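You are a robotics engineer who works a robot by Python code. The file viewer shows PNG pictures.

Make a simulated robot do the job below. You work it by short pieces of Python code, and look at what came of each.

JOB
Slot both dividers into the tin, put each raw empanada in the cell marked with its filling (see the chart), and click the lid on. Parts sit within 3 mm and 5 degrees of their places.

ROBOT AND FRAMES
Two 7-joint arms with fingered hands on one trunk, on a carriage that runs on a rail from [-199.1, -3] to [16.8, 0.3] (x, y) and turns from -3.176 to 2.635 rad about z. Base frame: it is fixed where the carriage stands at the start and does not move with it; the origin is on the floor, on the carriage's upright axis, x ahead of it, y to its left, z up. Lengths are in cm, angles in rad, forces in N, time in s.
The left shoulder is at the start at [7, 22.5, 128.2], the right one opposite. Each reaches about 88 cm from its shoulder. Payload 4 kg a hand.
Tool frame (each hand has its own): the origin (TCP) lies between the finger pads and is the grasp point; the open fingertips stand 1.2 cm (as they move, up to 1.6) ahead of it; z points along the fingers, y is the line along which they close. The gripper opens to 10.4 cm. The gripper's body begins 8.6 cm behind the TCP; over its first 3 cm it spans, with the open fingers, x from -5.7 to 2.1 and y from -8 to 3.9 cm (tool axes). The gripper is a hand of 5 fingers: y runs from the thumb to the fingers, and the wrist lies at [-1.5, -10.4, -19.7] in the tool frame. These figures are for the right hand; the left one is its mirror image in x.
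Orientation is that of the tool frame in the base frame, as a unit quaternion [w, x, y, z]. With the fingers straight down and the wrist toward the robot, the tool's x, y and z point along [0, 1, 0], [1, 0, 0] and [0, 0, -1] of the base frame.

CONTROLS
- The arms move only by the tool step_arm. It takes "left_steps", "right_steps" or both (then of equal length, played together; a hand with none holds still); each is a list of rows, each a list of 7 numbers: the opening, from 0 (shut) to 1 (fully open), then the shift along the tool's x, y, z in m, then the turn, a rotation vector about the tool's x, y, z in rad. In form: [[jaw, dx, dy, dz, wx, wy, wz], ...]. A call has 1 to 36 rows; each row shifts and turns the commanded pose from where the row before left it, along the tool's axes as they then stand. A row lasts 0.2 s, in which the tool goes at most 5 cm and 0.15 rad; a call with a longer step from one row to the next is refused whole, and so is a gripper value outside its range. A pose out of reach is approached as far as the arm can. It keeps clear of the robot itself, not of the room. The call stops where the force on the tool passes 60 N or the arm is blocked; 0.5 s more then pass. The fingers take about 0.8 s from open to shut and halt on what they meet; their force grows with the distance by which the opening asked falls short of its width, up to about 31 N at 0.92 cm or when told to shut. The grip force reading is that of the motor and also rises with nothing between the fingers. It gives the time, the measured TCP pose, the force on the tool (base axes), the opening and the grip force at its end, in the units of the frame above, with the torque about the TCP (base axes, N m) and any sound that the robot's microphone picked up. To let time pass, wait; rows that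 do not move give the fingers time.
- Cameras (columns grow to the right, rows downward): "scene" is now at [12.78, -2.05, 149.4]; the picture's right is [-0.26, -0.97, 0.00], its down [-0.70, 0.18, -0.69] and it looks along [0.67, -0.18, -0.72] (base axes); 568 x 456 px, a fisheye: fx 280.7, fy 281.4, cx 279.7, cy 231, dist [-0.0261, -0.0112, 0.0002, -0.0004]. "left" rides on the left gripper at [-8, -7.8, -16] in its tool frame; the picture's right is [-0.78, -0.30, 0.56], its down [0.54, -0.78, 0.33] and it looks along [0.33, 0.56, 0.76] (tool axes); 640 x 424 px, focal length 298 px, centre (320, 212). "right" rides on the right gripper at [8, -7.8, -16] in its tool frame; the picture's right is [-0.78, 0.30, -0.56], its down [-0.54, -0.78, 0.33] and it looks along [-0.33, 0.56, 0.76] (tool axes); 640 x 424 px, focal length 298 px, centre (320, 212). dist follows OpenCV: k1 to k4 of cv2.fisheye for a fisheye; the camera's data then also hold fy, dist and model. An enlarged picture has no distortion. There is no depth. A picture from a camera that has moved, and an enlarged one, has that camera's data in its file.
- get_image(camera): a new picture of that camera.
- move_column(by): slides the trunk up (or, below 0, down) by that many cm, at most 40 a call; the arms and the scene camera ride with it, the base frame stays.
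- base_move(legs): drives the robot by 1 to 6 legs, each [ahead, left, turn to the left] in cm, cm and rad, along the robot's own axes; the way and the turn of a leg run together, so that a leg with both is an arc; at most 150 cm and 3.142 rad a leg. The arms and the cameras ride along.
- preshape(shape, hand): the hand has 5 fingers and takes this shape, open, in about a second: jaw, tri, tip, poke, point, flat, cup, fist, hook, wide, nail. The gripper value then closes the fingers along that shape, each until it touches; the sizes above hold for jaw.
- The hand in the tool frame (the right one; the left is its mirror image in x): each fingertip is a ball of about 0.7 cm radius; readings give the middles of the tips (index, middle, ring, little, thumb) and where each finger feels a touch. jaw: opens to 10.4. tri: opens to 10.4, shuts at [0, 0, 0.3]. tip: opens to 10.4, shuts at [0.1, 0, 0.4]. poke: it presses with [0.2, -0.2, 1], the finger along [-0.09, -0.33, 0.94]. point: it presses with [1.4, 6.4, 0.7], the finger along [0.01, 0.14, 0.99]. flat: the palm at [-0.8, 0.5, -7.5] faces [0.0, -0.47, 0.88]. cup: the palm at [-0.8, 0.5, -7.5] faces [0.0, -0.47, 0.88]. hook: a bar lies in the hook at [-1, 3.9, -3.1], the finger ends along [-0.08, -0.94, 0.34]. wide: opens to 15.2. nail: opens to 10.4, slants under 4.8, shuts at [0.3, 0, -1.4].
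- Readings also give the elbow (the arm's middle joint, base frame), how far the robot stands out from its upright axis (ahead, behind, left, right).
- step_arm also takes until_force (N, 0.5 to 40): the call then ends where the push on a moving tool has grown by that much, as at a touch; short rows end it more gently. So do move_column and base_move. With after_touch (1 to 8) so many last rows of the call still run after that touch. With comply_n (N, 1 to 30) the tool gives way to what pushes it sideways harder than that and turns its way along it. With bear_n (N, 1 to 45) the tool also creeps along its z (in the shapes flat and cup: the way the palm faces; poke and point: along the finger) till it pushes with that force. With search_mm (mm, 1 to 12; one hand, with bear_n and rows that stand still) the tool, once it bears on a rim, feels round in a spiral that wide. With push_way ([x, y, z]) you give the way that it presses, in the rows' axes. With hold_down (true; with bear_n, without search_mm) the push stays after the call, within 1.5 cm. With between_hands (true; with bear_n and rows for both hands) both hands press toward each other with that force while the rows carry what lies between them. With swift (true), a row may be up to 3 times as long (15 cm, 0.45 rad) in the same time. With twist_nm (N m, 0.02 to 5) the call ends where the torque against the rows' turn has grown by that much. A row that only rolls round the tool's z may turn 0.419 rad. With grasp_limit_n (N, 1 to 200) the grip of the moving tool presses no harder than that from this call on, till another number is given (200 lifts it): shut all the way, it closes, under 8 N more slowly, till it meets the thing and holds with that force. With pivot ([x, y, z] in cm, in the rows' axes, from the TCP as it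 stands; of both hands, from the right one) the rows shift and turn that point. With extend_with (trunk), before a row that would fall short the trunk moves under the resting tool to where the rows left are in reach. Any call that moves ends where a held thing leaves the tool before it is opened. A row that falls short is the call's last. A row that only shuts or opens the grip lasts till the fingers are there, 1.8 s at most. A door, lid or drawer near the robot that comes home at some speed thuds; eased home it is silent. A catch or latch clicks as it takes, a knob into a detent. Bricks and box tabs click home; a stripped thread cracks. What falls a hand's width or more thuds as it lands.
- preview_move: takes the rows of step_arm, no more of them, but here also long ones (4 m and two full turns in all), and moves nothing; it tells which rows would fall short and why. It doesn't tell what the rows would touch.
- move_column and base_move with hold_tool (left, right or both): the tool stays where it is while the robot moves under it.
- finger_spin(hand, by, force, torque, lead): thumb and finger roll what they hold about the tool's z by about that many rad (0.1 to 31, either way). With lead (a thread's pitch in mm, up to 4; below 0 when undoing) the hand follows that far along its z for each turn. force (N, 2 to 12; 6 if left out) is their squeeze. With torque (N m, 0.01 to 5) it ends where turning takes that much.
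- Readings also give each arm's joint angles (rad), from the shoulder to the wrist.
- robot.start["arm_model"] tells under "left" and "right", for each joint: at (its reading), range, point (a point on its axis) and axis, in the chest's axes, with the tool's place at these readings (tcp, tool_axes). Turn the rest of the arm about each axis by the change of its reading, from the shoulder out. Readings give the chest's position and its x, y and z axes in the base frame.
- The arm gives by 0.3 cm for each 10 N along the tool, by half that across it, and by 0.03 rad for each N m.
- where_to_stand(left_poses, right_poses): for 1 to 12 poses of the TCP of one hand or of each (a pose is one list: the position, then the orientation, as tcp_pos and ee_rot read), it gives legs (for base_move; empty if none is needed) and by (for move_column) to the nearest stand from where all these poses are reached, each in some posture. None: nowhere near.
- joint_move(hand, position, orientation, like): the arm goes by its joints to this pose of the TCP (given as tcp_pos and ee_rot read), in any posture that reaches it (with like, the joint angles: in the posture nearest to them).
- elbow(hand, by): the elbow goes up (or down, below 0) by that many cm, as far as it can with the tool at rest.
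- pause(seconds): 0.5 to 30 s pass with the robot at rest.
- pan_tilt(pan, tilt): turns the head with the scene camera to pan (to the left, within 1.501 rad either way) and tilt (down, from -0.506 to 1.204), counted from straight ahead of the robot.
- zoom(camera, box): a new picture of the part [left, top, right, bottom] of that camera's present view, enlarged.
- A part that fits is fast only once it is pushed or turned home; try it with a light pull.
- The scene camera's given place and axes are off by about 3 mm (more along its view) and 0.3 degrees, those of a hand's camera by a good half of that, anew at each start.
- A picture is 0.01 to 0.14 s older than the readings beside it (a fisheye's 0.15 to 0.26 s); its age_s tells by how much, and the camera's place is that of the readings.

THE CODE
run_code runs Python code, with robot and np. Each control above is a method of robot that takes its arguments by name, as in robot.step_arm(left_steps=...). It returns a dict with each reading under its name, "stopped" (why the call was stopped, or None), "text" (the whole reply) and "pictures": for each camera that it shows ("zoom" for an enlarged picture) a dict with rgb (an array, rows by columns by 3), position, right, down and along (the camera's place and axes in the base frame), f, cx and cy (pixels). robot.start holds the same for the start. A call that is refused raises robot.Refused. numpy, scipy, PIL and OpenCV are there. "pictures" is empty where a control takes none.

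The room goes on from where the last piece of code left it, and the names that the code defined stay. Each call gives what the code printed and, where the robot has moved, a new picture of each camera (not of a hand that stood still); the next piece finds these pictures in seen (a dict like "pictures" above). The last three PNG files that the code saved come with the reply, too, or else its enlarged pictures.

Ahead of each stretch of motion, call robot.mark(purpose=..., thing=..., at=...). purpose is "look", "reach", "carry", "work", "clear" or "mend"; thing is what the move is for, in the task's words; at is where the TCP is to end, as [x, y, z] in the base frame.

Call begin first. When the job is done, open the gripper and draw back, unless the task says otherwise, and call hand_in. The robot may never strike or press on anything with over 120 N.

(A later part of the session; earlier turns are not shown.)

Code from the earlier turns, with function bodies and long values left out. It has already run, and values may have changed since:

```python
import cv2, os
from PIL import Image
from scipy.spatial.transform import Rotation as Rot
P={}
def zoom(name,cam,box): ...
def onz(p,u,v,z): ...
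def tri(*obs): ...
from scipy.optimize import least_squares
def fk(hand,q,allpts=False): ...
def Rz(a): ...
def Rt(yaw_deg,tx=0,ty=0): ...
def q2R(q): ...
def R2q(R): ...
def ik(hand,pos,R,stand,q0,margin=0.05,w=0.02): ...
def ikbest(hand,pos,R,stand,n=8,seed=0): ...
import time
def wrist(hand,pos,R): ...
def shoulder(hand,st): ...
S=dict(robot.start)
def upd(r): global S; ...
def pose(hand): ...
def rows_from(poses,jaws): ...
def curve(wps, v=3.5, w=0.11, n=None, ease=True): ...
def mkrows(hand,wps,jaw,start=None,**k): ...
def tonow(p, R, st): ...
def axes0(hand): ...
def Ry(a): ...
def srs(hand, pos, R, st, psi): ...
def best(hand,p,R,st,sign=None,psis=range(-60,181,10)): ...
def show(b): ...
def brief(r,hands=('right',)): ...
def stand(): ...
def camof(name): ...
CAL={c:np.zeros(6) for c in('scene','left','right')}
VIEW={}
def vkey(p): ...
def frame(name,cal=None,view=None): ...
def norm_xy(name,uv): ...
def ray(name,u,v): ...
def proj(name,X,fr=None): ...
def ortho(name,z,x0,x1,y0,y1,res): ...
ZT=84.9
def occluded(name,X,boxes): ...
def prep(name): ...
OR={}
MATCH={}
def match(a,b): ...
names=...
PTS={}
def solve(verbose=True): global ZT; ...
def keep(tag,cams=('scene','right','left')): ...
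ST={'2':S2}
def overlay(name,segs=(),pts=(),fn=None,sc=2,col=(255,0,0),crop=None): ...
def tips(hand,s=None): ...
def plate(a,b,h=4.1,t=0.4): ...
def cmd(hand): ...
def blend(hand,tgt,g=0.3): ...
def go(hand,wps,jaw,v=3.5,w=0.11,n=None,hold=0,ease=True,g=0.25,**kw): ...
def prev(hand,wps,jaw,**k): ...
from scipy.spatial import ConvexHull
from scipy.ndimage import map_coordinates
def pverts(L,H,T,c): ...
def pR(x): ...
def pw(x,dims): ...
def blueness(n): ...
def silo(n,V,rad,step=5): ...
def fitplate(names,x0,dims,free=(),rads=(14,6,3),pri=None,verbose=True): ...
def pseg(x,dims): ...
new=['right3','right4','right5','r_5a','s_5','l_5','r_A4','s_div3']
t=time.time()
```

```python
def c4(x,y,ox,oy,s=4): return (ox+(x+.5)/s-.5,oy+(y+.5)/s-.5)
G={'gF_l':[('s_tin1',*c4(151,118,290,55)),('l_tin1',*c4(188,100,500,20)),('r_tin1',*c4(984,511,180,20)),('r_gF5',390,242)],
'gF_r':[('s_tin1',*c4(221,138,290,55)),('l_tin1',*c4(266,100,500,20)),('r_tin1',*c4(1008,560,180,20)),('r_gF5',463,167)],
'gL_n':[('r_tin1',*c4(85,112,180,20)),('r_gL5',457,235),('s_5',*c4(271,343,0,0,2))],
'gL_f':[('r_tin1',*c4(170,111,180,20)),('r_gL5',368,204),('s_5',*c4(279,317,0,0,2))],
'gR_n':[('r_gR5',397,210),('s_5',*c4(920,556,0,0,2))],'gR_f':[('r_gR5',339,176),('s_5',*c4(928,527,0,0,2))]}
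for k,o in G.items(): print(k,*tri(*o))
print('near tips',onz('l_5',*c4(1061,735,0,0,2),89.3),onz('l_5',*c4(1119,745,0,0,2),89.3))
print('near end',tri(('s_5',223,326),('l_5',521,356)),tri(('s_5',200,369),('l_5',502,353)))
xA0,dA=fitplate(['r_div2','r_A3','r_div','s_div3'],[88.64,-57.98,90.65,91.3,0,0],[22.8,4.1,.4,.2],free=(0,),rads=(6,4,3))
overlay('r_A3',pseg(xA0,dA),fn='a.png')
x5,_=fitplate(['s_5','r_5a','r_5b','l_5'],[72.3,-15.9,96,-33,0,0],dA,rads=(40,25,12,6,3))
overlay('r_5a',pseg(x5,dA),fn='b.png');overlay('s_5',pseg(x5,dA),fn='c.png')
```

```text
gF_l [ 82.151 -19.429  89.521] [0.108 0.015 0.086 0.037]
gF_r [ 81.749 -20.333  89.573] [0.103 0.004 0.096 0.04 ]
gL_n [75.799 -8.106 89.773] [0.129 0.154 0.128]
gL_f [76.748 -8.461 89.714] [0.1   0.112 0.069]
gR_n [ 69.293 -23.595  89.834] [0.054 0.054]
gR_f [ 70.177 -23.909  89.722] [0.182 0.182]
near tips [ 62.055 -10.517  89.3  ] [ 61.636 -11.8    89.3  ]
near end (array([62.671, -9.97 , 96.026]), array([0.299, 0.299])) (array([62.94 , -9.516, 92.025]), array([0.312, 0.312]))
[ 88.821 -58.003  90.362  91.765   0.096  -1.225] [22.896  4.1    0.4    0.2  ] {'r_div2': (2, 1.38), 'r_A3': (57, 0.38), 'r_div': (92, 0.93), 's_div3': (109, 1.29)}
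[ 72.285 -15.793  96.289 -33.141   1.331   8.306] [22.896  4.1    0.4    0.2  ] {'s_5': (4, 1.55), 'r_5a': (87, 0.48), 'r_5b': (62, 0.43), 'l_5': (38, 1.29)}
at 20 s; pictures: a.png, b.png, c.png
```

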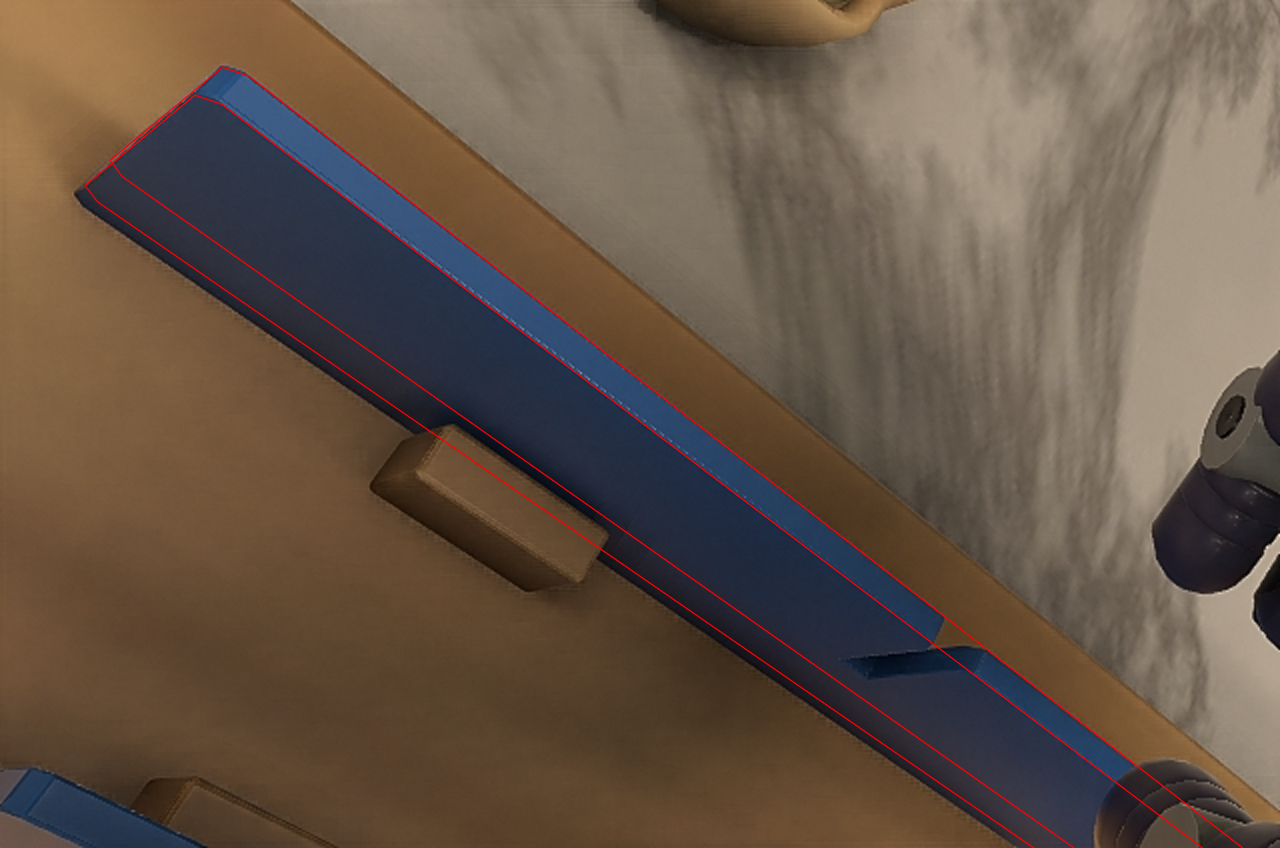

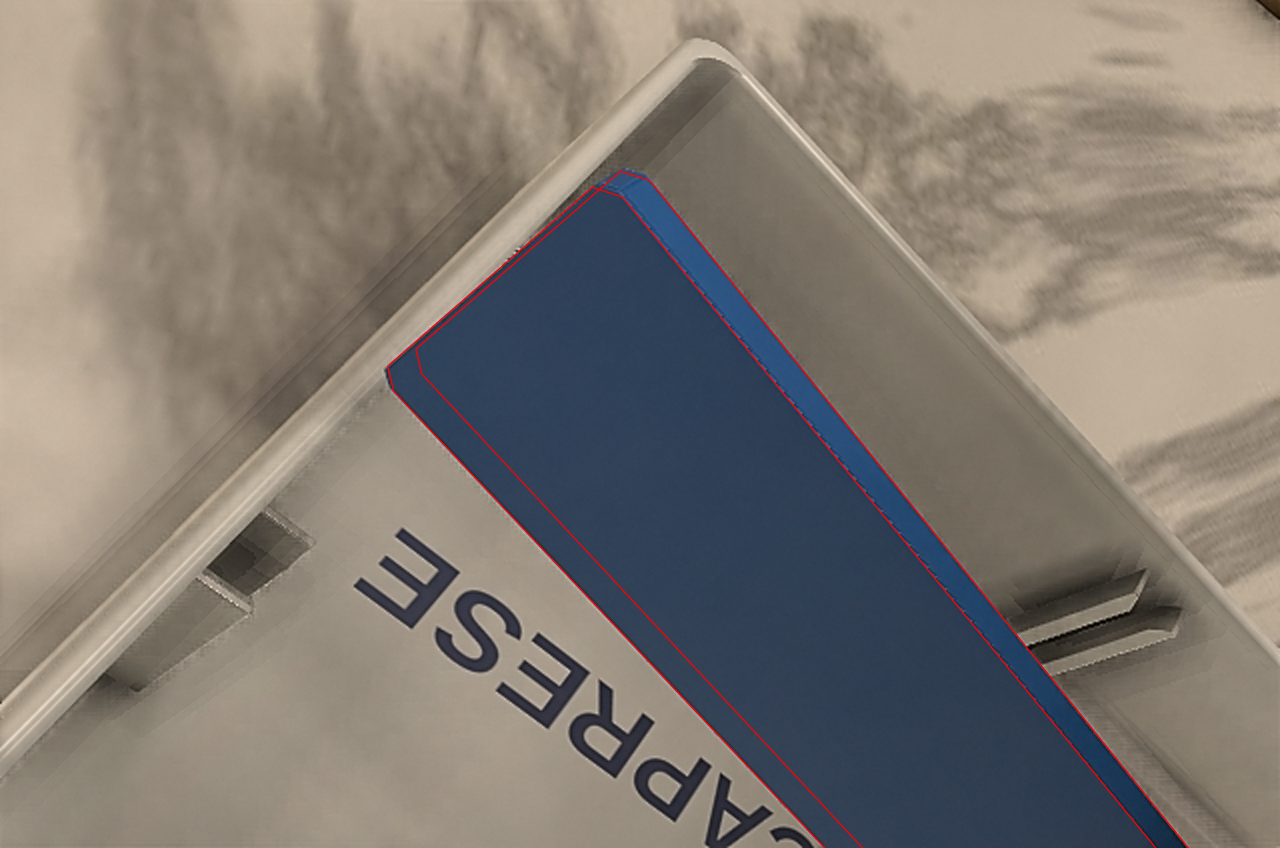

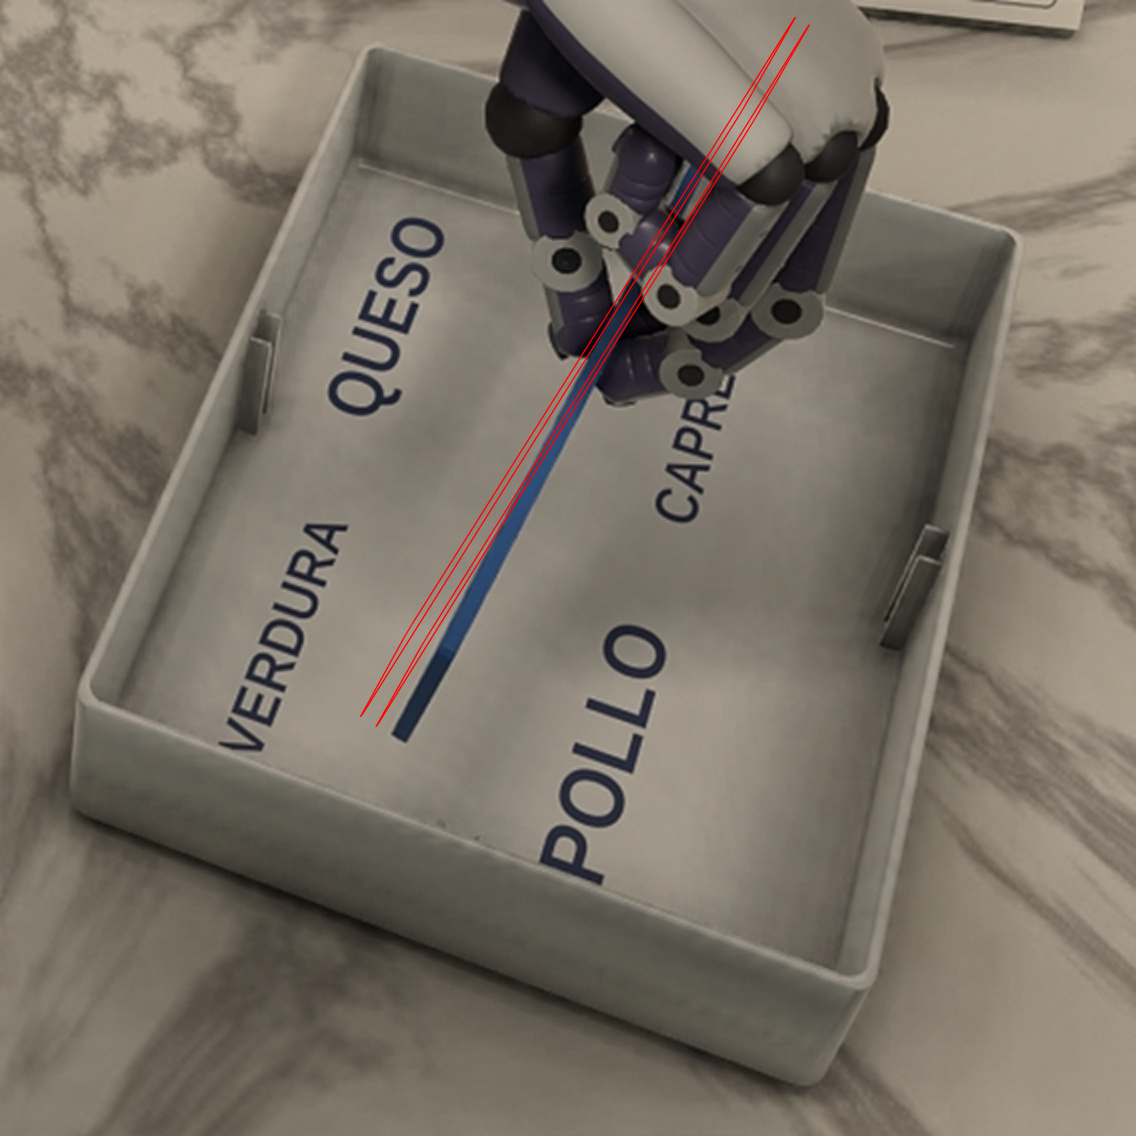

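```python
r=brief(robot.pause(seconds=0.6))
def snap(tag,cams=('scene','right','left')):
    for k in cams: P[k+tag]=robot.get_image(camera=k)['pictures'][k]
    ST[tag]=dict(S)
snap('6')
zoom('s_6','scene',[288,226,388,326]);zoom('r_6a','right',[70,65,310,225]);zoom('r_6b','right',[250,240,430,380]);zoom('l_6','left',[490,160,640,370])
for a,b in (('s_5','s_6'),('r_5a','r_6a'),('l_5','l_6')):
    print(a,P[a]['age_s'],P[b]['age_s']);Image.fromarray(np.clip(np.abs(P[a]['rgb'].astype(int)-P[b]['rgb'])*4,0,255).astype(np.uint8)).save(a+'_d.png')
```

```text
t 20.5 stopped: None | base [16.2, 0.04, 0.258] chest z 128.16
  right [ 71.79 -15.68  94.9 ] ypr [-113.18   -0.2   -16.98] F [-0.2, 0.5, -0.2] T [0.0, -0.01, -0.01] w 0.08 grip 30.8 q [1.6, 0.621, -2.059, 1.346, 1.81, -1.815, 2.81]
   ['left_mean force: [-0.06, 0.33, -0.09]', 'right_mean force: [0.22, -0.01, -0.35]', 'right_touch: [[1.05, -0.07, 0.27], [-0.73, -0.19, 0.17], -, -, [0.04, -0.51, 0.21]]']
s_6 (568, 568, 3) 1427.2 -42.2 30.5
r_6a (424, 640, 3) 788.7 664.5 389.5
r_6b (424, 640, 3) 901.4 259.4 -84.8
l_6 (424, 640, 3) 600.9 -6.1 105.0
s_5 0.237 0.237
r_5a 0.052 0.052
l_5 0.024 0.024
at 20 s; pictures: scene, s_5_d.png, r_5a_d.png, l_5_d.png
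```

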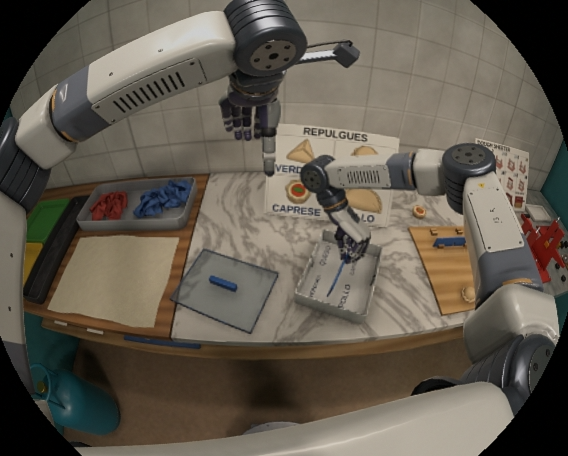

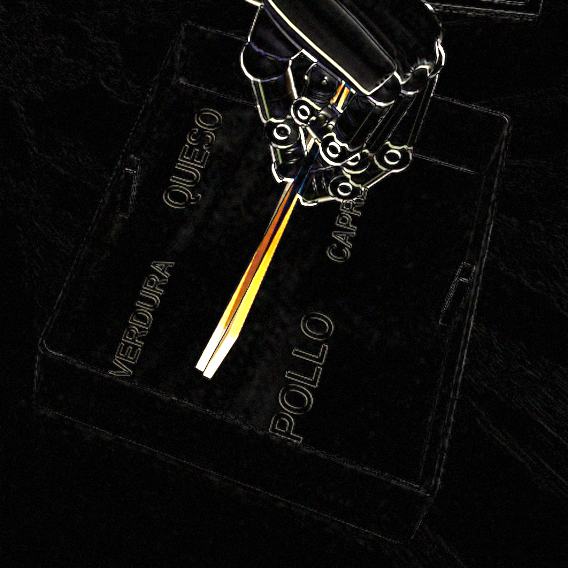

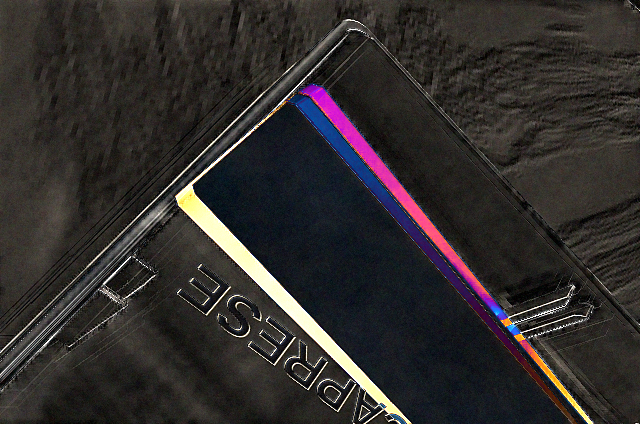

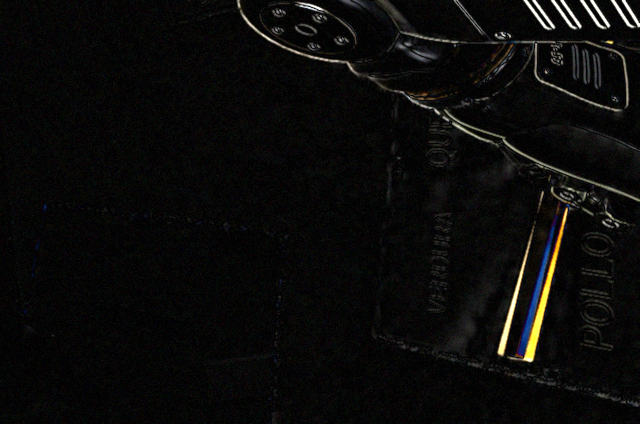

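```python
x6,_=fitplate(['r_6a','r_6b','l_6'],x5,dA,rads=(30,20,12,6,3))
xs_=x6
for i in range(5):
    r=upd(robot.pause(seconds=0.5))
    for n,c,b in (('r_ta','right',[70,65,310,225]),('r_tb','right',[250,240,430,380]),('l_t','left',[490,160,640,370])):
        P[n]=robot.zoom(camera=c,box=b)['pictures']['zoom']
    xs_,_=fitplate(['r_ta','r_tb','l_t'],xs_,dA,rads=(30,20,12,6,3))
    print('   ',r['time_s'],r['right_fingertips'][:2],r['right_fingertips'][4],r['right_finger_force'])
overlay('r_ta',pseg(xs_,dA),fn='b.png')
```

```text
[ 72.303 -15.689  96.275 -30.969   0.664   8.87 ] [22.896  4.1    0.4    0.2  ] {'r_6a': (85, 0.55), 'r_6b': (63, 0.54), 'l_6': (59, 1.23)}
[ 72.354 -15.772  96.244 -38.613   2.497   6.971] [22.896  4.1    0.4    0.2  ] {'r_ta': (84, 0.53), 'r_tb': (67, 0.57), 'l_t': (27, 0.56)}
    21.0 [[0.8, 0.42, 0.34], [-0.84, 0.11, 0.29]] [0.22, -0.9, 0.07] 30.9
[ 72.272 -15.816  96.198 -41.282   3.539   4.596] [22.896  4.1    0.4    0.2  ] {'r_ta': (82, 0.5), 'r_tb': (41, 0.31), 'l_t': (26, 0.69)}
    21.5 [[0.44, 0.56, 0.27], [-0.9, -0.04, 0.33]] [0.09, -0.94, 0.09] 30.6
[ 72.348 -15.778  96.179 -37.521   3.113   5.718] [22.896  4.1    0.4    0.2  ] {'r_ta': (83, 0.48), 'r_tb': (66, 0.73), 'l_t': (25, 1.44)}
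    22.0 [[0.74, 0.41, 0.21], [-0.93, 0.09, 0.33]] [0.09, -0.94, 0.09] 30.9
[ 72.248 -15.748  96.222 -34.244   2.945   8.386] [22.896  4.1    0.4    0.2  ] {'r_ta': (83, 0.47), 'r_tb': (63, 0.39), 'l_t': (33, 0.98)}
    22.5 [[0.84, 0.49, 0.31], [-0.9, 0.16, 0.34]] [0.09, -0.88, 0.07] 31.4
[ 72.275 -15.713  96.212 -28.357   1.829  10.509] [22.896  4.1    0.4    0.2  ] {'r_ta': (79, 0.47), 'r_tb': (64, 0.56), 'l_t': (52, 1.5)}
    23.0 [[0.84, 0.43, 0.35], [-0.93, 0.18, 0.37]] [0.09, -0.88, 0.07] 31.3
at 23 s; pictures: scene, b.png
```

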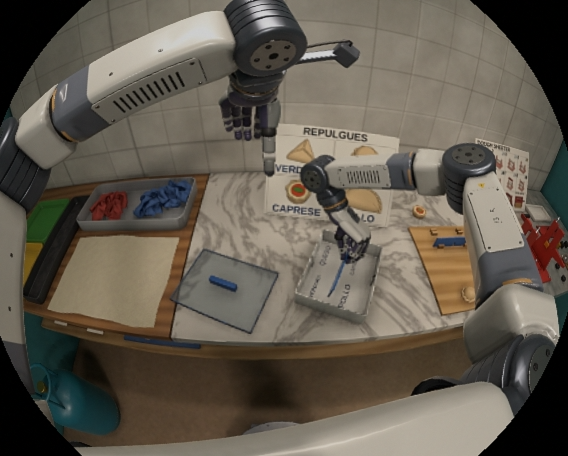

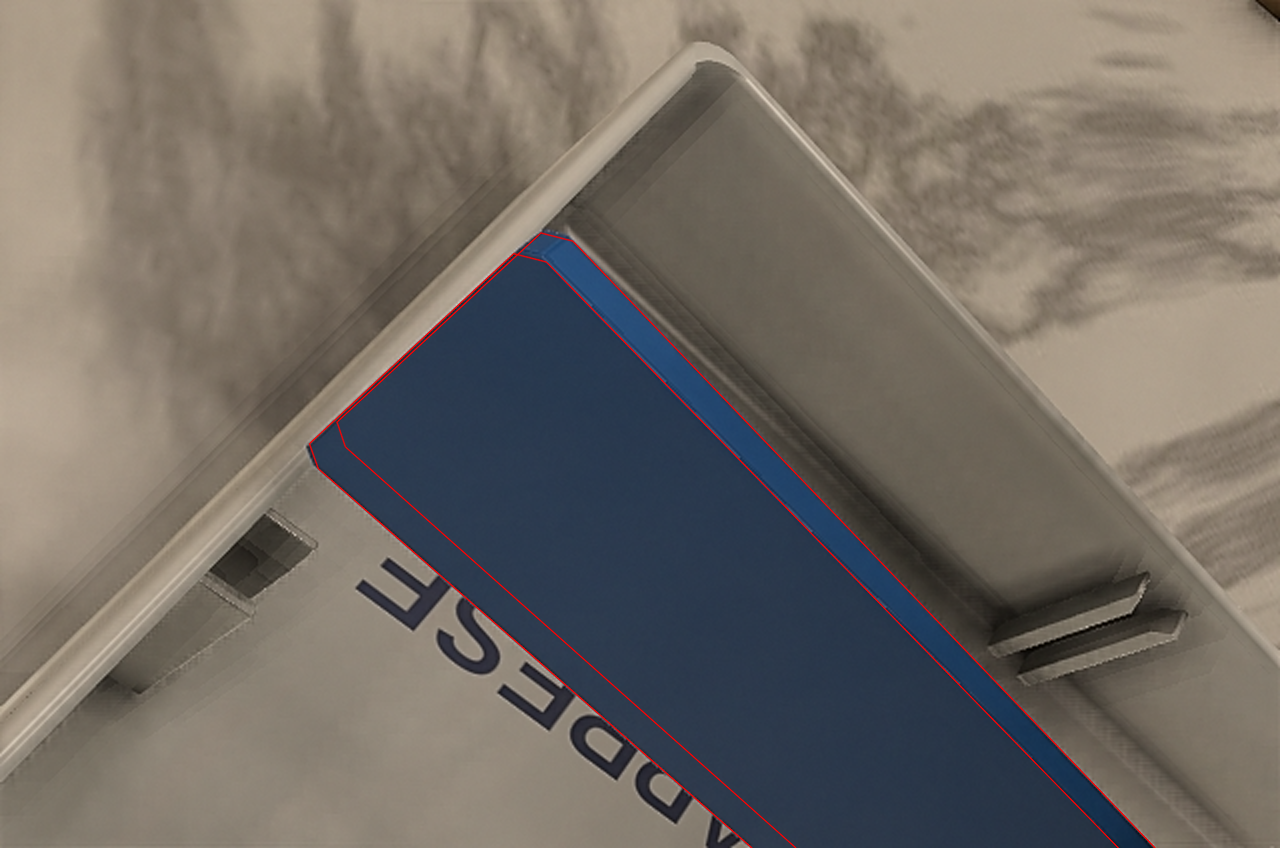

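```python
def track(x,dims,extra=(('l_t','left',[490,160,640,370]),),rads=(40,25,12,6,3),verbose=True):
    views=(('r_ta','right',[70,65,310,225]),('r_tb','right',[250,240,430,380]))+tuple(extra)
    for n,c,b in views: P[n]=robot.zoom(camera=c,box=b)['pictures']['zoom']
    return fitplate([v[0] for v in views],x,dims,rads=rads,verbose=verbose)[0]
r=brief(robot.step_arm(right_steps=[[0,0,0,0,0,0,0]]*3,grasp_limit_n=10))
xs_=track([72.3,-15.75,96.2,-33,2,7],dA)
for i in range(3):
    r=upd(robot.pause(seconds=0.5));xs_=track(xs_,dA)
    print('   ',r['time_s'],r['right_fingertips'][:2],r['right_fingertips'][4],r['right_finger_force'])
overlay('r_ta',pseg(xs_,dA),fn='b.png')
```

```text
t 24.2 stopped: None | base [16.2, 0.04, 0.258] chest z 128.16
  right [ 71.79 -15.68  94.9 ] ypr [-113.07   -0.18  -16.98] F [0.1, 0.3, -1.0] T [-0.02, -0.01, 0.01] w 0.35 grip 10.2 q [1.6, 0.621, -2.059, 1.346, 1.81, -1.815, 2.81]
   ["right joints allow a turn about the tool's z of: [0.349, -5.585]", 'left_mean force: [0.12, -0.06, -0.09]', 'right_mean force: [0.06, -0.32, 0.06]', 'right_touch: [[0.86, -0.01, 0.21], [-0.93, -0.33, 0.33], -, -, [-0.22, -0.63, 0.22]]']
[ 72.315 -15.422  96.22  -29.806   2.905   2.723] [22.896  4.1    0.4    0.2  ] {'r_ta': (75, 0.46), 'r_tb': (60, 0.4), 'l_t': (29, 0.47)}
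[ 72.319 -15.455  96.2   -31.097   4.247   2.612] [22.896  4.1    0.4    0.2  ] {'r_ta': (75, 0.44), 'r_tb': (61, 0.45), 'l_t': (29, 0.38)}
    24.7 [[0.81, 0.33, 0.37], [-0.95, 0.18, 0.29]] [-0.1, -1.22, 0.19] 10.1
[ 72.341 -15.448  96.201 -31.516   4.573   2.367] [22.896  4.1    0.4    0.2  ] {'r_ta': (75, 0.45), 'r_tb': (59, 0.46), 'l_t': (29, 0.4)}
    25.2 [[0.81, 0.33, 0.37], [-1.04, 0.06, 0.3]] [-0.1, -1.22, 0.19] 10.3
[ 72.382 -15.42   96.172 -30.545   4.194   2.895] [22.896  4.1    0.4    0.2  ] {'r_ta': (72, 0.43), 'r_tb': (64, 0.53), 'l_t': (29, 0.39)}
    25.7 [[0.91, 0.44, 0.3], [-0.83, 0.02, 0.45]] [-0.1, -1.22, 0.19] 9.9
at 26 s; pictures: scene, b.png
```

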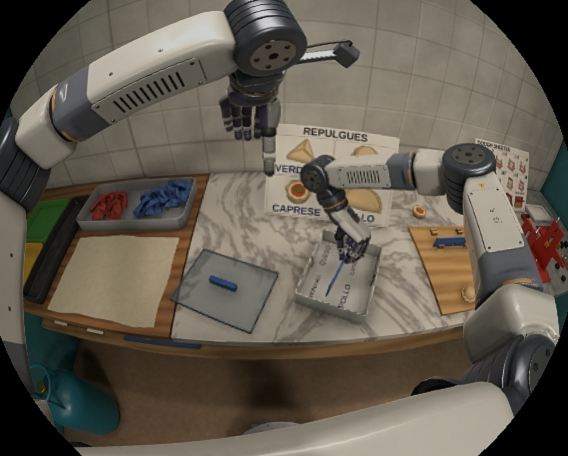

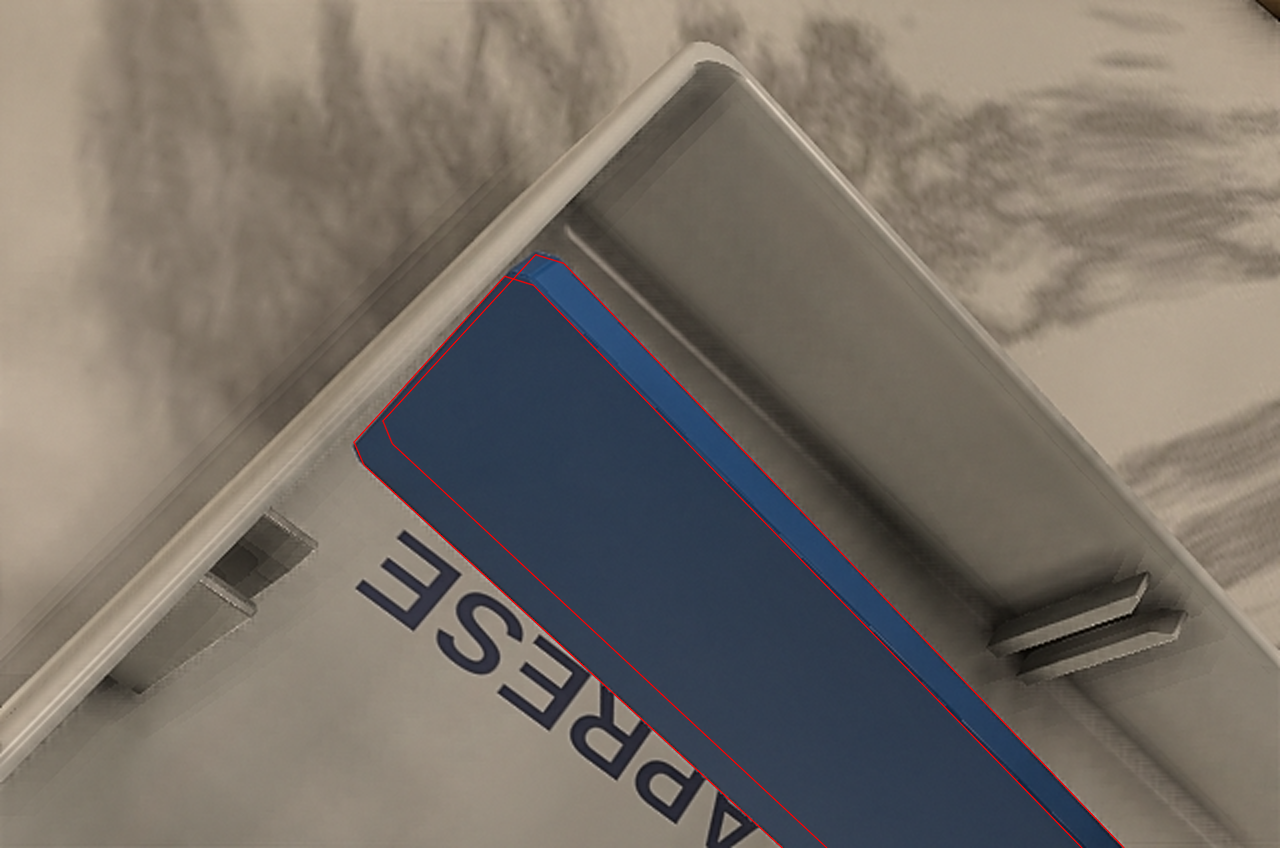

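```python
r=brief(robot.step_arm(right_steps=[[0,0,0,0,0,0,0]]*2,grasp_limit_n=6))
xs_=track(xs_,dA)
for i in range(3):
    r=upd(robot.pause(seconds=0.5));xs_=track(xs_,dA)
    print('   ',r['time_s'],r['right_fingertips'][:2],r['right_fingertips'][4],r['right_finger_force'])
zoom('s_7','scene',[288,226,388,326])
overlay('s_7',pseg(xs_,dA),fn='b.png')
```

```text
t 26.5 stopped: None | base [16.2, 0.04, 0.258] chest z 128.16
  right [ 71.79 -15.68  94.9 ] ypr [-113.07   -0.18  -16.98] F [0.2, 0.2, 0.4] T [0.01, 0.01, 0.01] w 0.18 grip 6.4 q [1.6, 0.621, -2.059, 1.346, 1.81, -1.815, 2.81]
   ["right joints allow a turn about the tool's z of: [0.349, -5.585]", 'left_mean force: [0.01, -0.03, -0.1]', 'right_mean force: [0.09, 0.08, -0.37]', 'right_touch: [[0.91, -0.09, 0.36], [-0.82, -0.44, 0.43], -, -, [-0.1, -0.69, 0.27]]']
[ 72.389 -15.376  96.13  -32.595   2.932   0.059] [22.896  4.1    0.4    0.2  ] {'r_ta': (77, 0.37), 'r_tb': (54, 0.5), 'l_t': (27, 0.45)}
[ 72.388 -15.372  96.157 -31.787   1.815   0.494] [22.896  4.1    0.4    0.2  ] {'r_ta': (79, 0.38), 'r_tb': (52, 0.5), 'l_t': (27, 0.43)}
    27.0 [[0.9, 0.34, 0.32], [-0.82, 0.11, 0.38]] [0.02, -1.31, 0.18] 5.8
[ 72.388 -15.373  96.158 -31.754   1.666   0.497] [22.896  4.1    0.4    0.2  ] {'r_ta': (80, 0.4), 'r_tb': (55, 0.51), 'l_t': (27, 0.38)}
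    27.5 [[0.9, 0.34, 0.32], [-0.82, 0.11, 0.38]] [0.02, -1.31, 0.18] 5.6
[ 72.404 -15.393  96.139 -32.483   1.815   0.257] [22.896  4.1    0.4    0.2  ] {'r_ta': (79, 0.37), 'r_tb': (48, 0.48), 'l_t': (27, 0.35)}
    28.1 [[0.9, 0.34, 0.32], [-0.82, 0.11, 0.38]] [0.02, -1.31, 0.18] 6.3
s_7 (568, 568, 3) 1427.2 -42.2 30.5
at 28 s; pictures: scene, b.png
```

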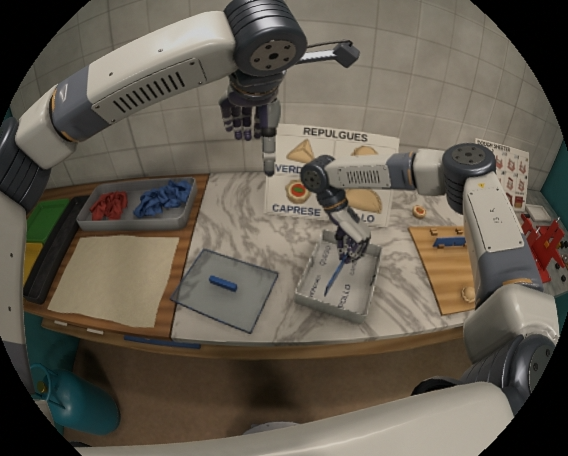

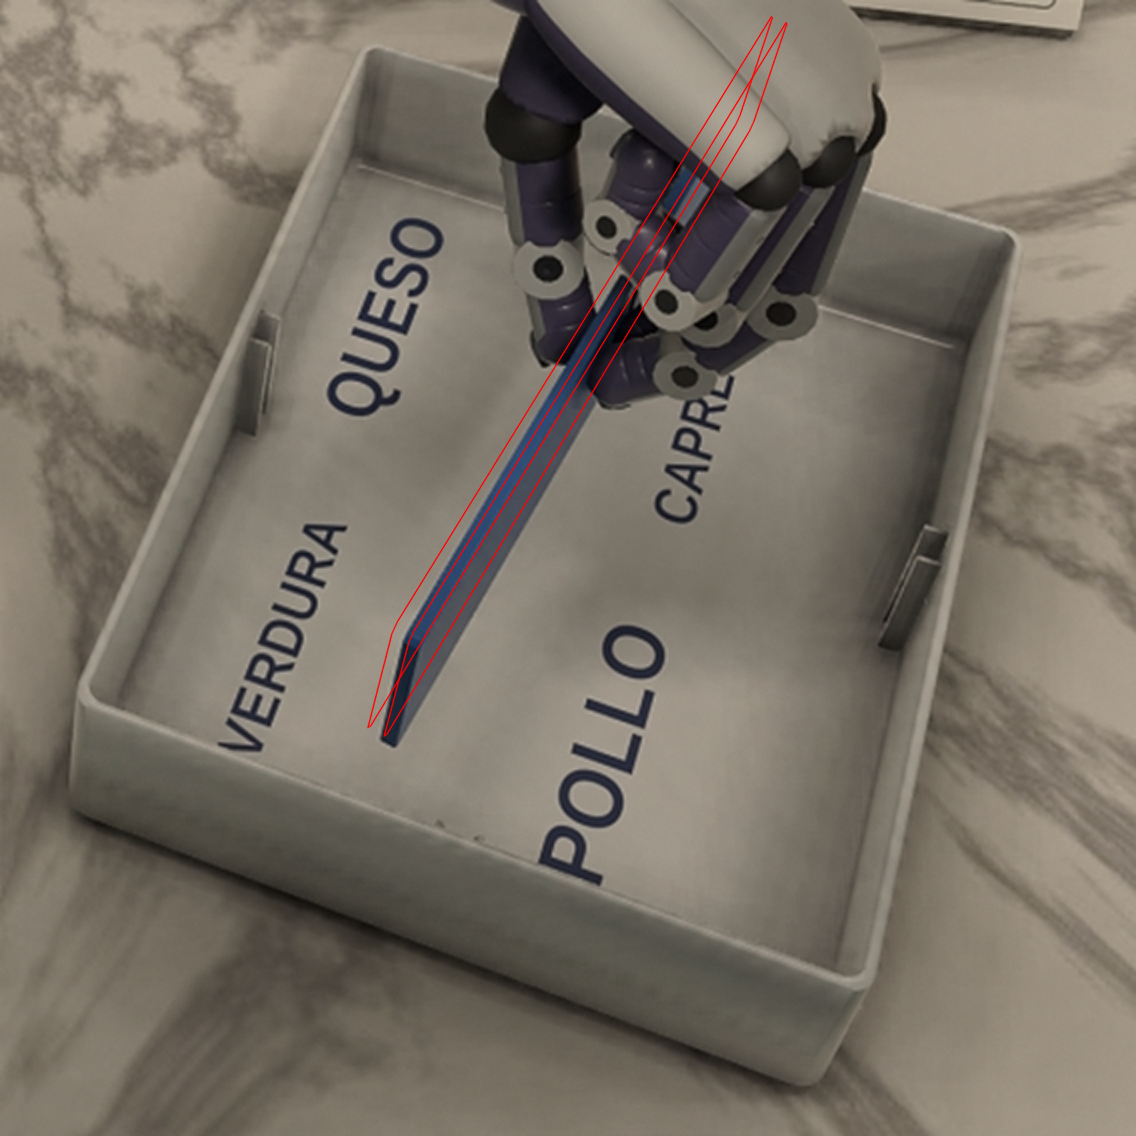

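```python
def norm_xy(name,uv):
    p=P[name];uv=np.atleast_2d(np.array(uv,float))
    if p.get('model')=='fisheye':
        K=np.array([[p['f'],0,p['cx']],[0,p['fy'],p['cy']],[0,0,1]])
        xy=cv2.fisheye.undistortPoints(uv[None].copy(),K,np.array(p['dist']))[0]
    else: xy=(uv+.5-[p['cx'],p['cy']])/[p['f'],p.get('fy',p['f'])]
    return np.c_[xy,np.ones(len(xy))]
def proj(name,X,fr=None):
    p=P[name];o,M=fr or frame(name);c=(np.atleast_2d(X)-o)@M
    c[:,2]=np.maximum(c[:,2],1e-3)
    if p.get('model')=='fisheye':
        K=np.array([[p['f'],0,p['cx']],[0,p['fy'],p['cy']],[0,0,1]])
        return cv2.fisheye.distortPoints((c[:,:2]/c[:,2:])[None].copy(),K,np.array(p['dist']))[0]
    return c[:,:2]/c[:,2:]*[p['f'],p.get('fy',p['f'])]+[p['cx'],p['cy']]-.5
ZF=85.45
TIN=np.array([71.95,-15.7,-23.2])
def tinw(X,T=None):
    T=TIN if T is None else T;X=np.atleast_2d(np.array(X,float));return X@Rz(np.radians(T[2])).T+[T[0],T[1],0]
def tinl(X,T=None):
    T=TIN if T is None else T;return (np.atleast_2d(np.array(X,float))-[T[0],T[1],0])@Rz(np.radians(T[2]))
def tortho(name,z=None,res=0.04,T=None,a=13,b=11):
    z=ZF if z is None else z;xs=np.arange(a,-a,-res);ys=np.arange(b,-b,-res)
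    X=np.stack(np.broadcast_arrays(xs[:,None],ys[None,:],z),-1).reshape(-1,3)
    uv=proj(name,tinw(X,T)).reshape(len(xs),len(ys),2).astype(np.float32)
    return cv2.remap(P[name]['rgb'],uv[...,0],uv[...,1],cv2.INTER_CUBIC),xs,ys
P['r_7']=robot.get_image(camera='right')['pictures']['right'];P['l_7']=P['l_t'];P['r_7a']=P['r_ta'];P['r_7b']=P['r_tb']
zoom('r_7c','right',[10,240,290,424])
ims=[tortho(n)[0] for n in ('s_tin1','l_tin','r_tin1','l_7','r_7','s_7')]
Image.fromarray(np.vstack([np.hstack(ims[:3]),np.hstack(ims[3:])])).save('a.png')
```

```text
r_7c (424, 640, 3) 680.3 708.6 -60.6
at 28 s; pictures: a.png
```

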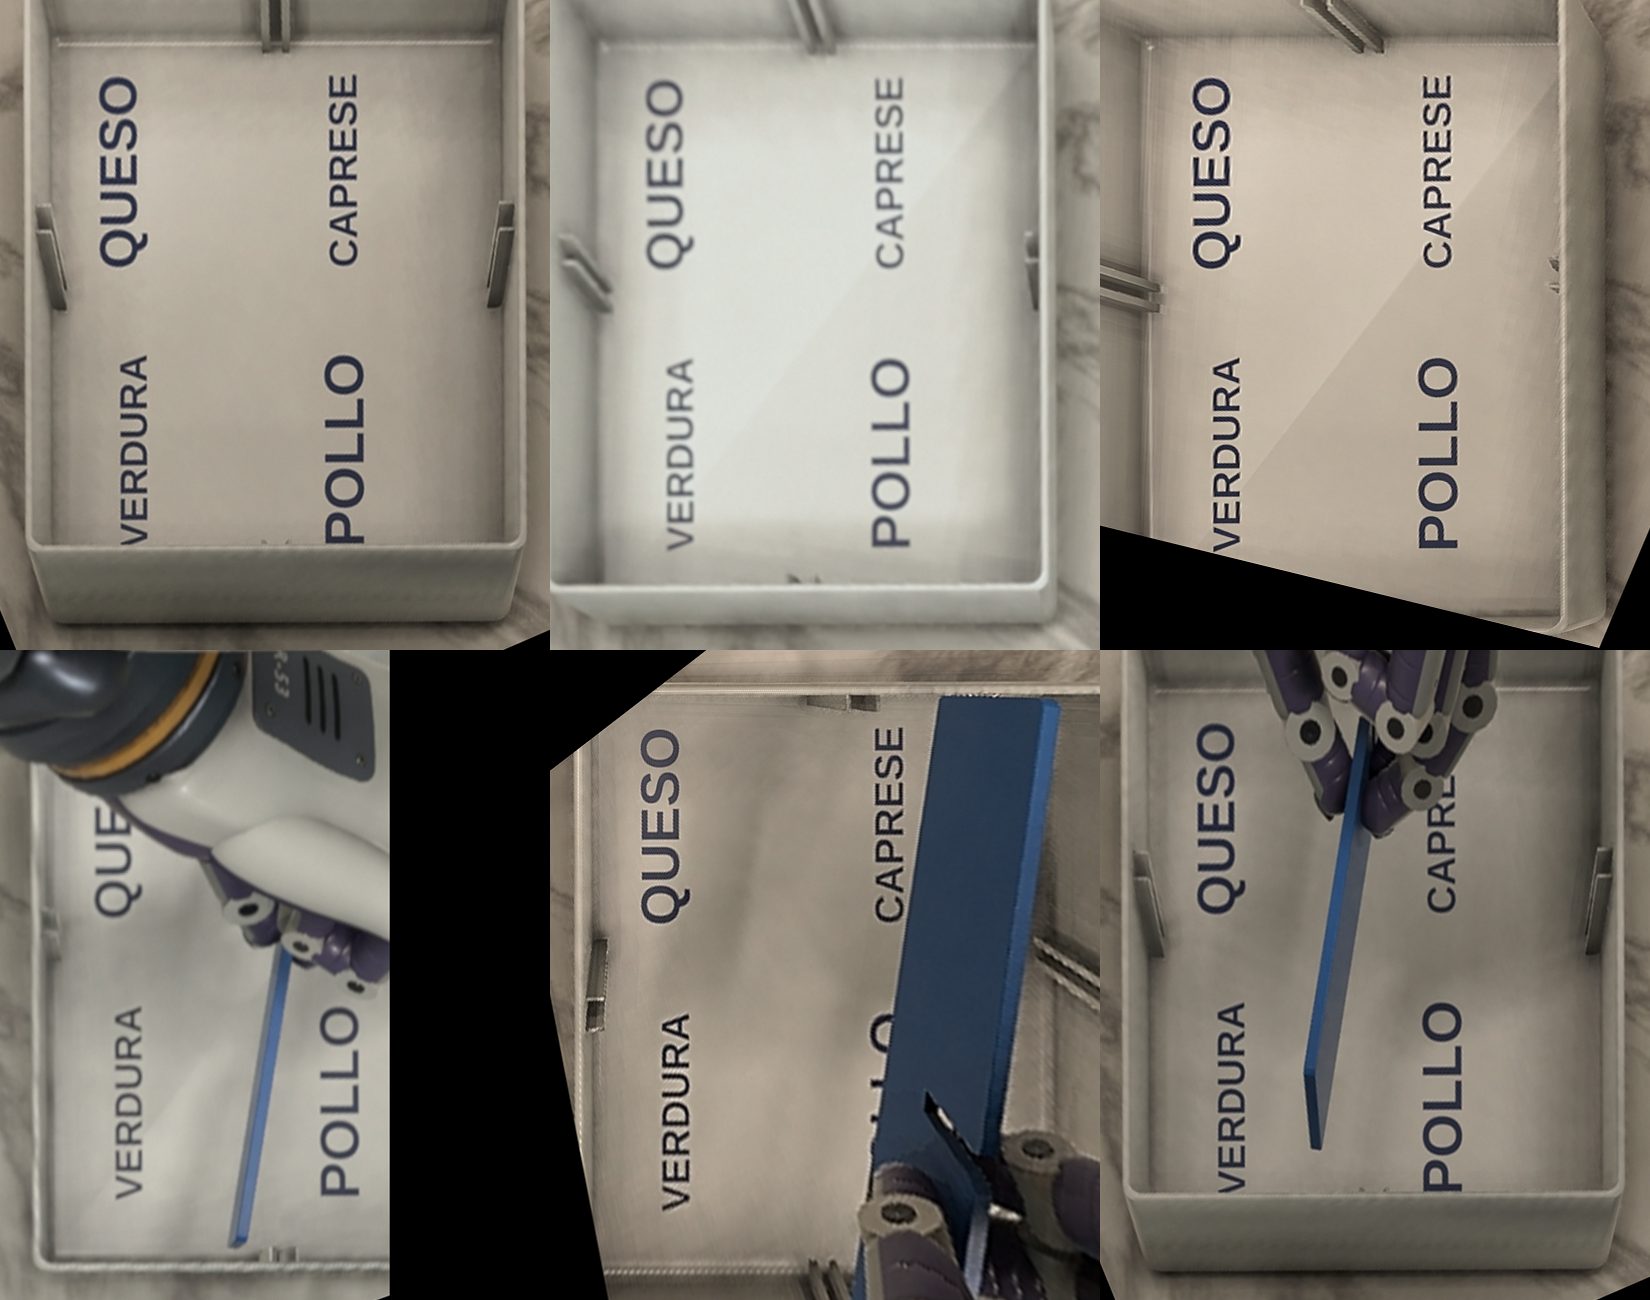

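```python
def flat(im):
    g=np.log(cv2.cvtColor(im,cv2.COLOR_RGB2GRAY).astype(np.float32)+10);return cv2.GaussianBlur(g,(0,0),1.3)
REF,rxs,rys=tortho('r_tin1');REF=flat(REF)
LM=[(i,118) for i in (95,130,170,205,245)]+[(i,337) for i in (90,130,170,210,250)]+[(i,127) for i in (375,410,450,490,520)]+[(i,338) for i in (378,420,455,495,530)]
LMX=np.array([(rxs[i],rys[j]) for i,j in LM])
def textobs(name,T=None,sr=14,thr=0.88):
    g=flat(tortho(name,T=T)[0]);out={}
    for k,(i,j) in enumerate(LM):
        t=REF[i-20:i+21,j-27:j+28];r=cv2.matchTemplate(g[i-20-sr:i+21+sr,j-27-sr:j+28+sr],t,cv2.TM_CCOEFF_NORMED)
        m=np.unravel_index(r.argmax(),r.shape)
        if r[m]<thr or min(m)<1 or max(m)>2*sr-1: continue
        di=.5*(r[m[0]-1,m[1]]-r[m[0]+1,m[1]])/(r[m[0]-1,m[1]]-2*r[m]+r[m[0]+1,m[1]]);dj=.5*(r[m[0],m[1]-1]-r[m[0],m[1]+1])/(r[m[0],m[1]-1]-2*r[m]+r[m[0],m[1]+1])
        X=[rxs[i]-(m[0]+di-sr)*.04,rys[j]-(m[1]+dj-sr)*.04,ZF];out[k]=proj(name,tinw(X,T))[0]
    return out
tn=['s_tin','l_tin','r_tin','s_tin1','r_tin1','l_tin1','s_7','l_7','r_7a','r_7c']
TO={n:textobs(n) for n in tn};print({n:len(o) for n,o in TO.items()})
OR.clear();MATCH.clear()
names=['right0','left0','right1','left1','right2','s_tin','s_board','s_lid','l_tin','r_tin','r_div','s_tin1','r_tin1','l_tin1','s_board1','s_lid1','s_div2','right3','right4','r_7a','s_7','l_7']
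for i,a in enumerate(names):
    for b in names[i+1:]:
        if vkey(P[a])!=vkey(P[b]): match(a,b)
PTS.clear()
for k in range(len(LM)): PTS['t%d'%k]=[(n,*TO[n][k]) for n in tn if k in TO[n]]
PTS['cap']=[('r_cap2',335,218),('s_div2',88,200),('r_div',275,58),('s_div',30,175)]
def solve(verbose=True):
    global ZT
    used=sorted({n for k in MATCH for n in k}|{o[0] for v in PTS.values() for o in v})
    vks=list({vkey(P[n]) for n in used});cams=['scene','left','right']
    base={}
    for n in used:
        p=P[n];M=np.array([p['right'],p['down'],p['along']]).T;U,_,V=np.linalg.svd(M);base[n]=(np.array(p['position']),U@V,cams.index(camof(n)),vks.index(vkey(p)))
    sc=np.array([[.3,.3,.4,.005,.005,.005],[.17,.17,.2,.003,.003,.003],[.17,.17,.2,.003,.003,.003]]);sv=np.array([.07,.07,.07,.0007,.0007,.0007])
    PN={k:([o[0] for o in v],np.array([norm_xy(o[0],o[1:3])[0] for o in v])) for k,v in PTS.items()}
    def un(x): return x[0]+85,x[1:19].reshape(3,6)*sc,x[19:].reshape(-1,6)*sv
    def f(x):
        z,C,V=un(x);F={}
        for n,(o,M,ci,vi) in base.items():
            c=C[ci]+V[vi];F[n]=(o+M@c[:3],M@cv2.Rodrigues(c[3:])[0])
        res=[]
        for (a,b),(A,B) in MATCH.items():
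            da=A@F[a][1].T;db=B@F[b][1].T
            d=(F[a][0]+da*((z-F[a][0][2])/da[:,2:]))-(F[b][0]+db*((z-F[b][0][2])/db[:,2:]))
            res.append(d[:,:2].ravel()/0.07)
        zs=[]
        for k,(ns,xy) in PN.items():
            O=np.array([F[n][0] for n in ns]);D=np.array([F[n][1]@a for n,a in zip(ns,xy)]);D/=np.linalg.norm(D,axis=1)[:,None]
            Ms=np.eye(3)-D[:,:,None]*D[:,None,:];X=np.linalg.solve(Ms.sum(0),np.einsum('nij,nj->i',Ms,O))
            res.append(np.einsum('nij,nj->ni',Ms,X-O).ravel()/0.025)
            if k[0]=='t': zs.append(X[2])
        res.append((np.array(zs)-np.mean(zs))/0.03);f.zf=np.mean(zs)
        r=np.concatenate(res);r=r/np.sqrt(np.sqrt(1+r*r))
        return np.r_[r,x[1:]]
    x0=np.r_[ZT-85,(np.array([CAL[c] for c in cams])/sc).ravel(),np.concatenate([VIEW.get(k,np.zeros(6))/sv for k in vks])]
    s=least_squares(f,x0,max_nfev=15,ftol=1e-5)
    z,C,V=un(s.x);ZT=z
    for c,v in zip(cams,C): CAL[c]=v
    for k,v in zip(vks,V): VIEW[k]=v
    sd=np.sqrt(np.diag(np.linalg.inv(s.jac.T@s.jac)))
    print('ZT',z,'+-',sd[0],'zf',f.zf,'rms',np.sqrt(np.mean(s.fun**2)),'view rms',np.sqrt(np.mean(s.x[19:]**2)))
    for i,c in enumerate(cams): print(c,C[i][:3],np.degrees(C[i][3:]),'+-',(sd[1+6*i:7+6*i]*sc[i]*[1,1,1,57,57,57]).round(2))
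    for k,v in zip(vks,V): print([n for n in used if vkey(P[n])==k][0],v[:3].round(2),np.degrees(v[3:]).round(2))
t=time.time();solve();print(time.time()-t)
for k in range(0,20,2): print(k,*tri(*PTS['t%d'%k]))
```

```text
{'s_tin': 18, 'l_tin': 20, 'r_tin': 10, 's_tin1': 20, 'r_tin1': 20, 'l_tin1': 20, 's_7': 17, 'l_7': 12, 'r_7a': 3, 'r_7c': 10}
ZT 85.12502585193751 +- 0.1247731854354389 zf 85.76415822290713 rms 0.3024517213365084 view rms 0.5900958644664377
scene [0.183 0.108 0.318] [-0.047  0.165 -0.171] +- [0.09 0.1  0.11 0.04 0.05 0.05]
left [-0.156  0.162 -0.074] [-0.074  0.016 -0.044] +- [0.08 0.08 0.1  0.06 0.05 0.06]
right [-0.039 -0.057 -0.13 ] [0.149 0.159 0.127] +- [0.09 0.06 0.08 0.05 0.04 0.05]
s_board [ 0.05 -0.02  0.04] [-0.   -0.02 -0.  ]
l_7 [ 0.04  0.02 -0.05] [-0.01  0.03  0.01]
r_cap2 [-0.08 -0.03 -0.  ] [ 0.01 -0.02 -0.01]
s_div2 [0.03 0.   0.02] [-0.02  0.    0.03]
r_7a [-0.   -0.01 -0.02] [-0. -0.  0.]
s_board1 [-0.08  0.03 -0.06] [ 0.03  0.01 -0.03]
s_7 [ 0.01 -0.01  0.01] [-0.01  0.    0.  ]
right3 [ 0.03  0.05 -0.02] [-0.02  0.01  0.04]
l_tin [-0.06 -0.03  0.06] [ 0.01 -0.06 -0.01]
l_tin1 [-0.01  0.04 -0.02] [-0.    0.03 -0.  ]
r_div [-0.05  0.06 -0.01] [ 0.02  0.05 -0.07]
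right4 [ 0.03 -0.03  0.02] [-0.   -0.04 -0.02]
r_tin1 [ 0.07 -0.04  0.02] [-0.    0.02  0.06]
6.580570459365845
0 [ 82.879 -13.608  85.767] [0.005 0.001 0.002 0.007 0.004 0.001 0.003]
2 [ 80.129 -12.437  85.769] [0.006 0.001 0.001 0.005 0.002 0.002 0.005]
4 [ 77.382 -11.268  85.766] [0.007 0.004 0.002 0.002 0.004 0.002 0.003 0.004]
6 [ 78.16  -21.077  85.759] [0.014 0.002 0.009 0.007 0.005 0.002 0.002]
8 [ 75.228 -19.829  85.762] [0.015 0.004 0.008 0.006 0.004 0.006 0.003]
10 [72.484 -9.571 85.767] [0.012 0.003 0.006 0.001 0.003 0.006 0.006 0.003]
12 [69.741 -8.403 85.767] [0.014 0.005 0.008 0.001 0.004 0.006 0.002 0.002]
14 [67.183 -7.311 85.762] [0.006 0.001 0.002 0.009 0.004 0.006 0.004]
16 [ 67.535 -16.588  85.762] [0.018 0.004 0.009 0.005 0.004 0.006 0.004 0.001]
18 [ 64.794 -15.421  85.765] [0.018 0.001 0.009 0.009 0.006 0.008 0.007 0.003]
at 28 s; pictures: none, as the robot has not moved
```

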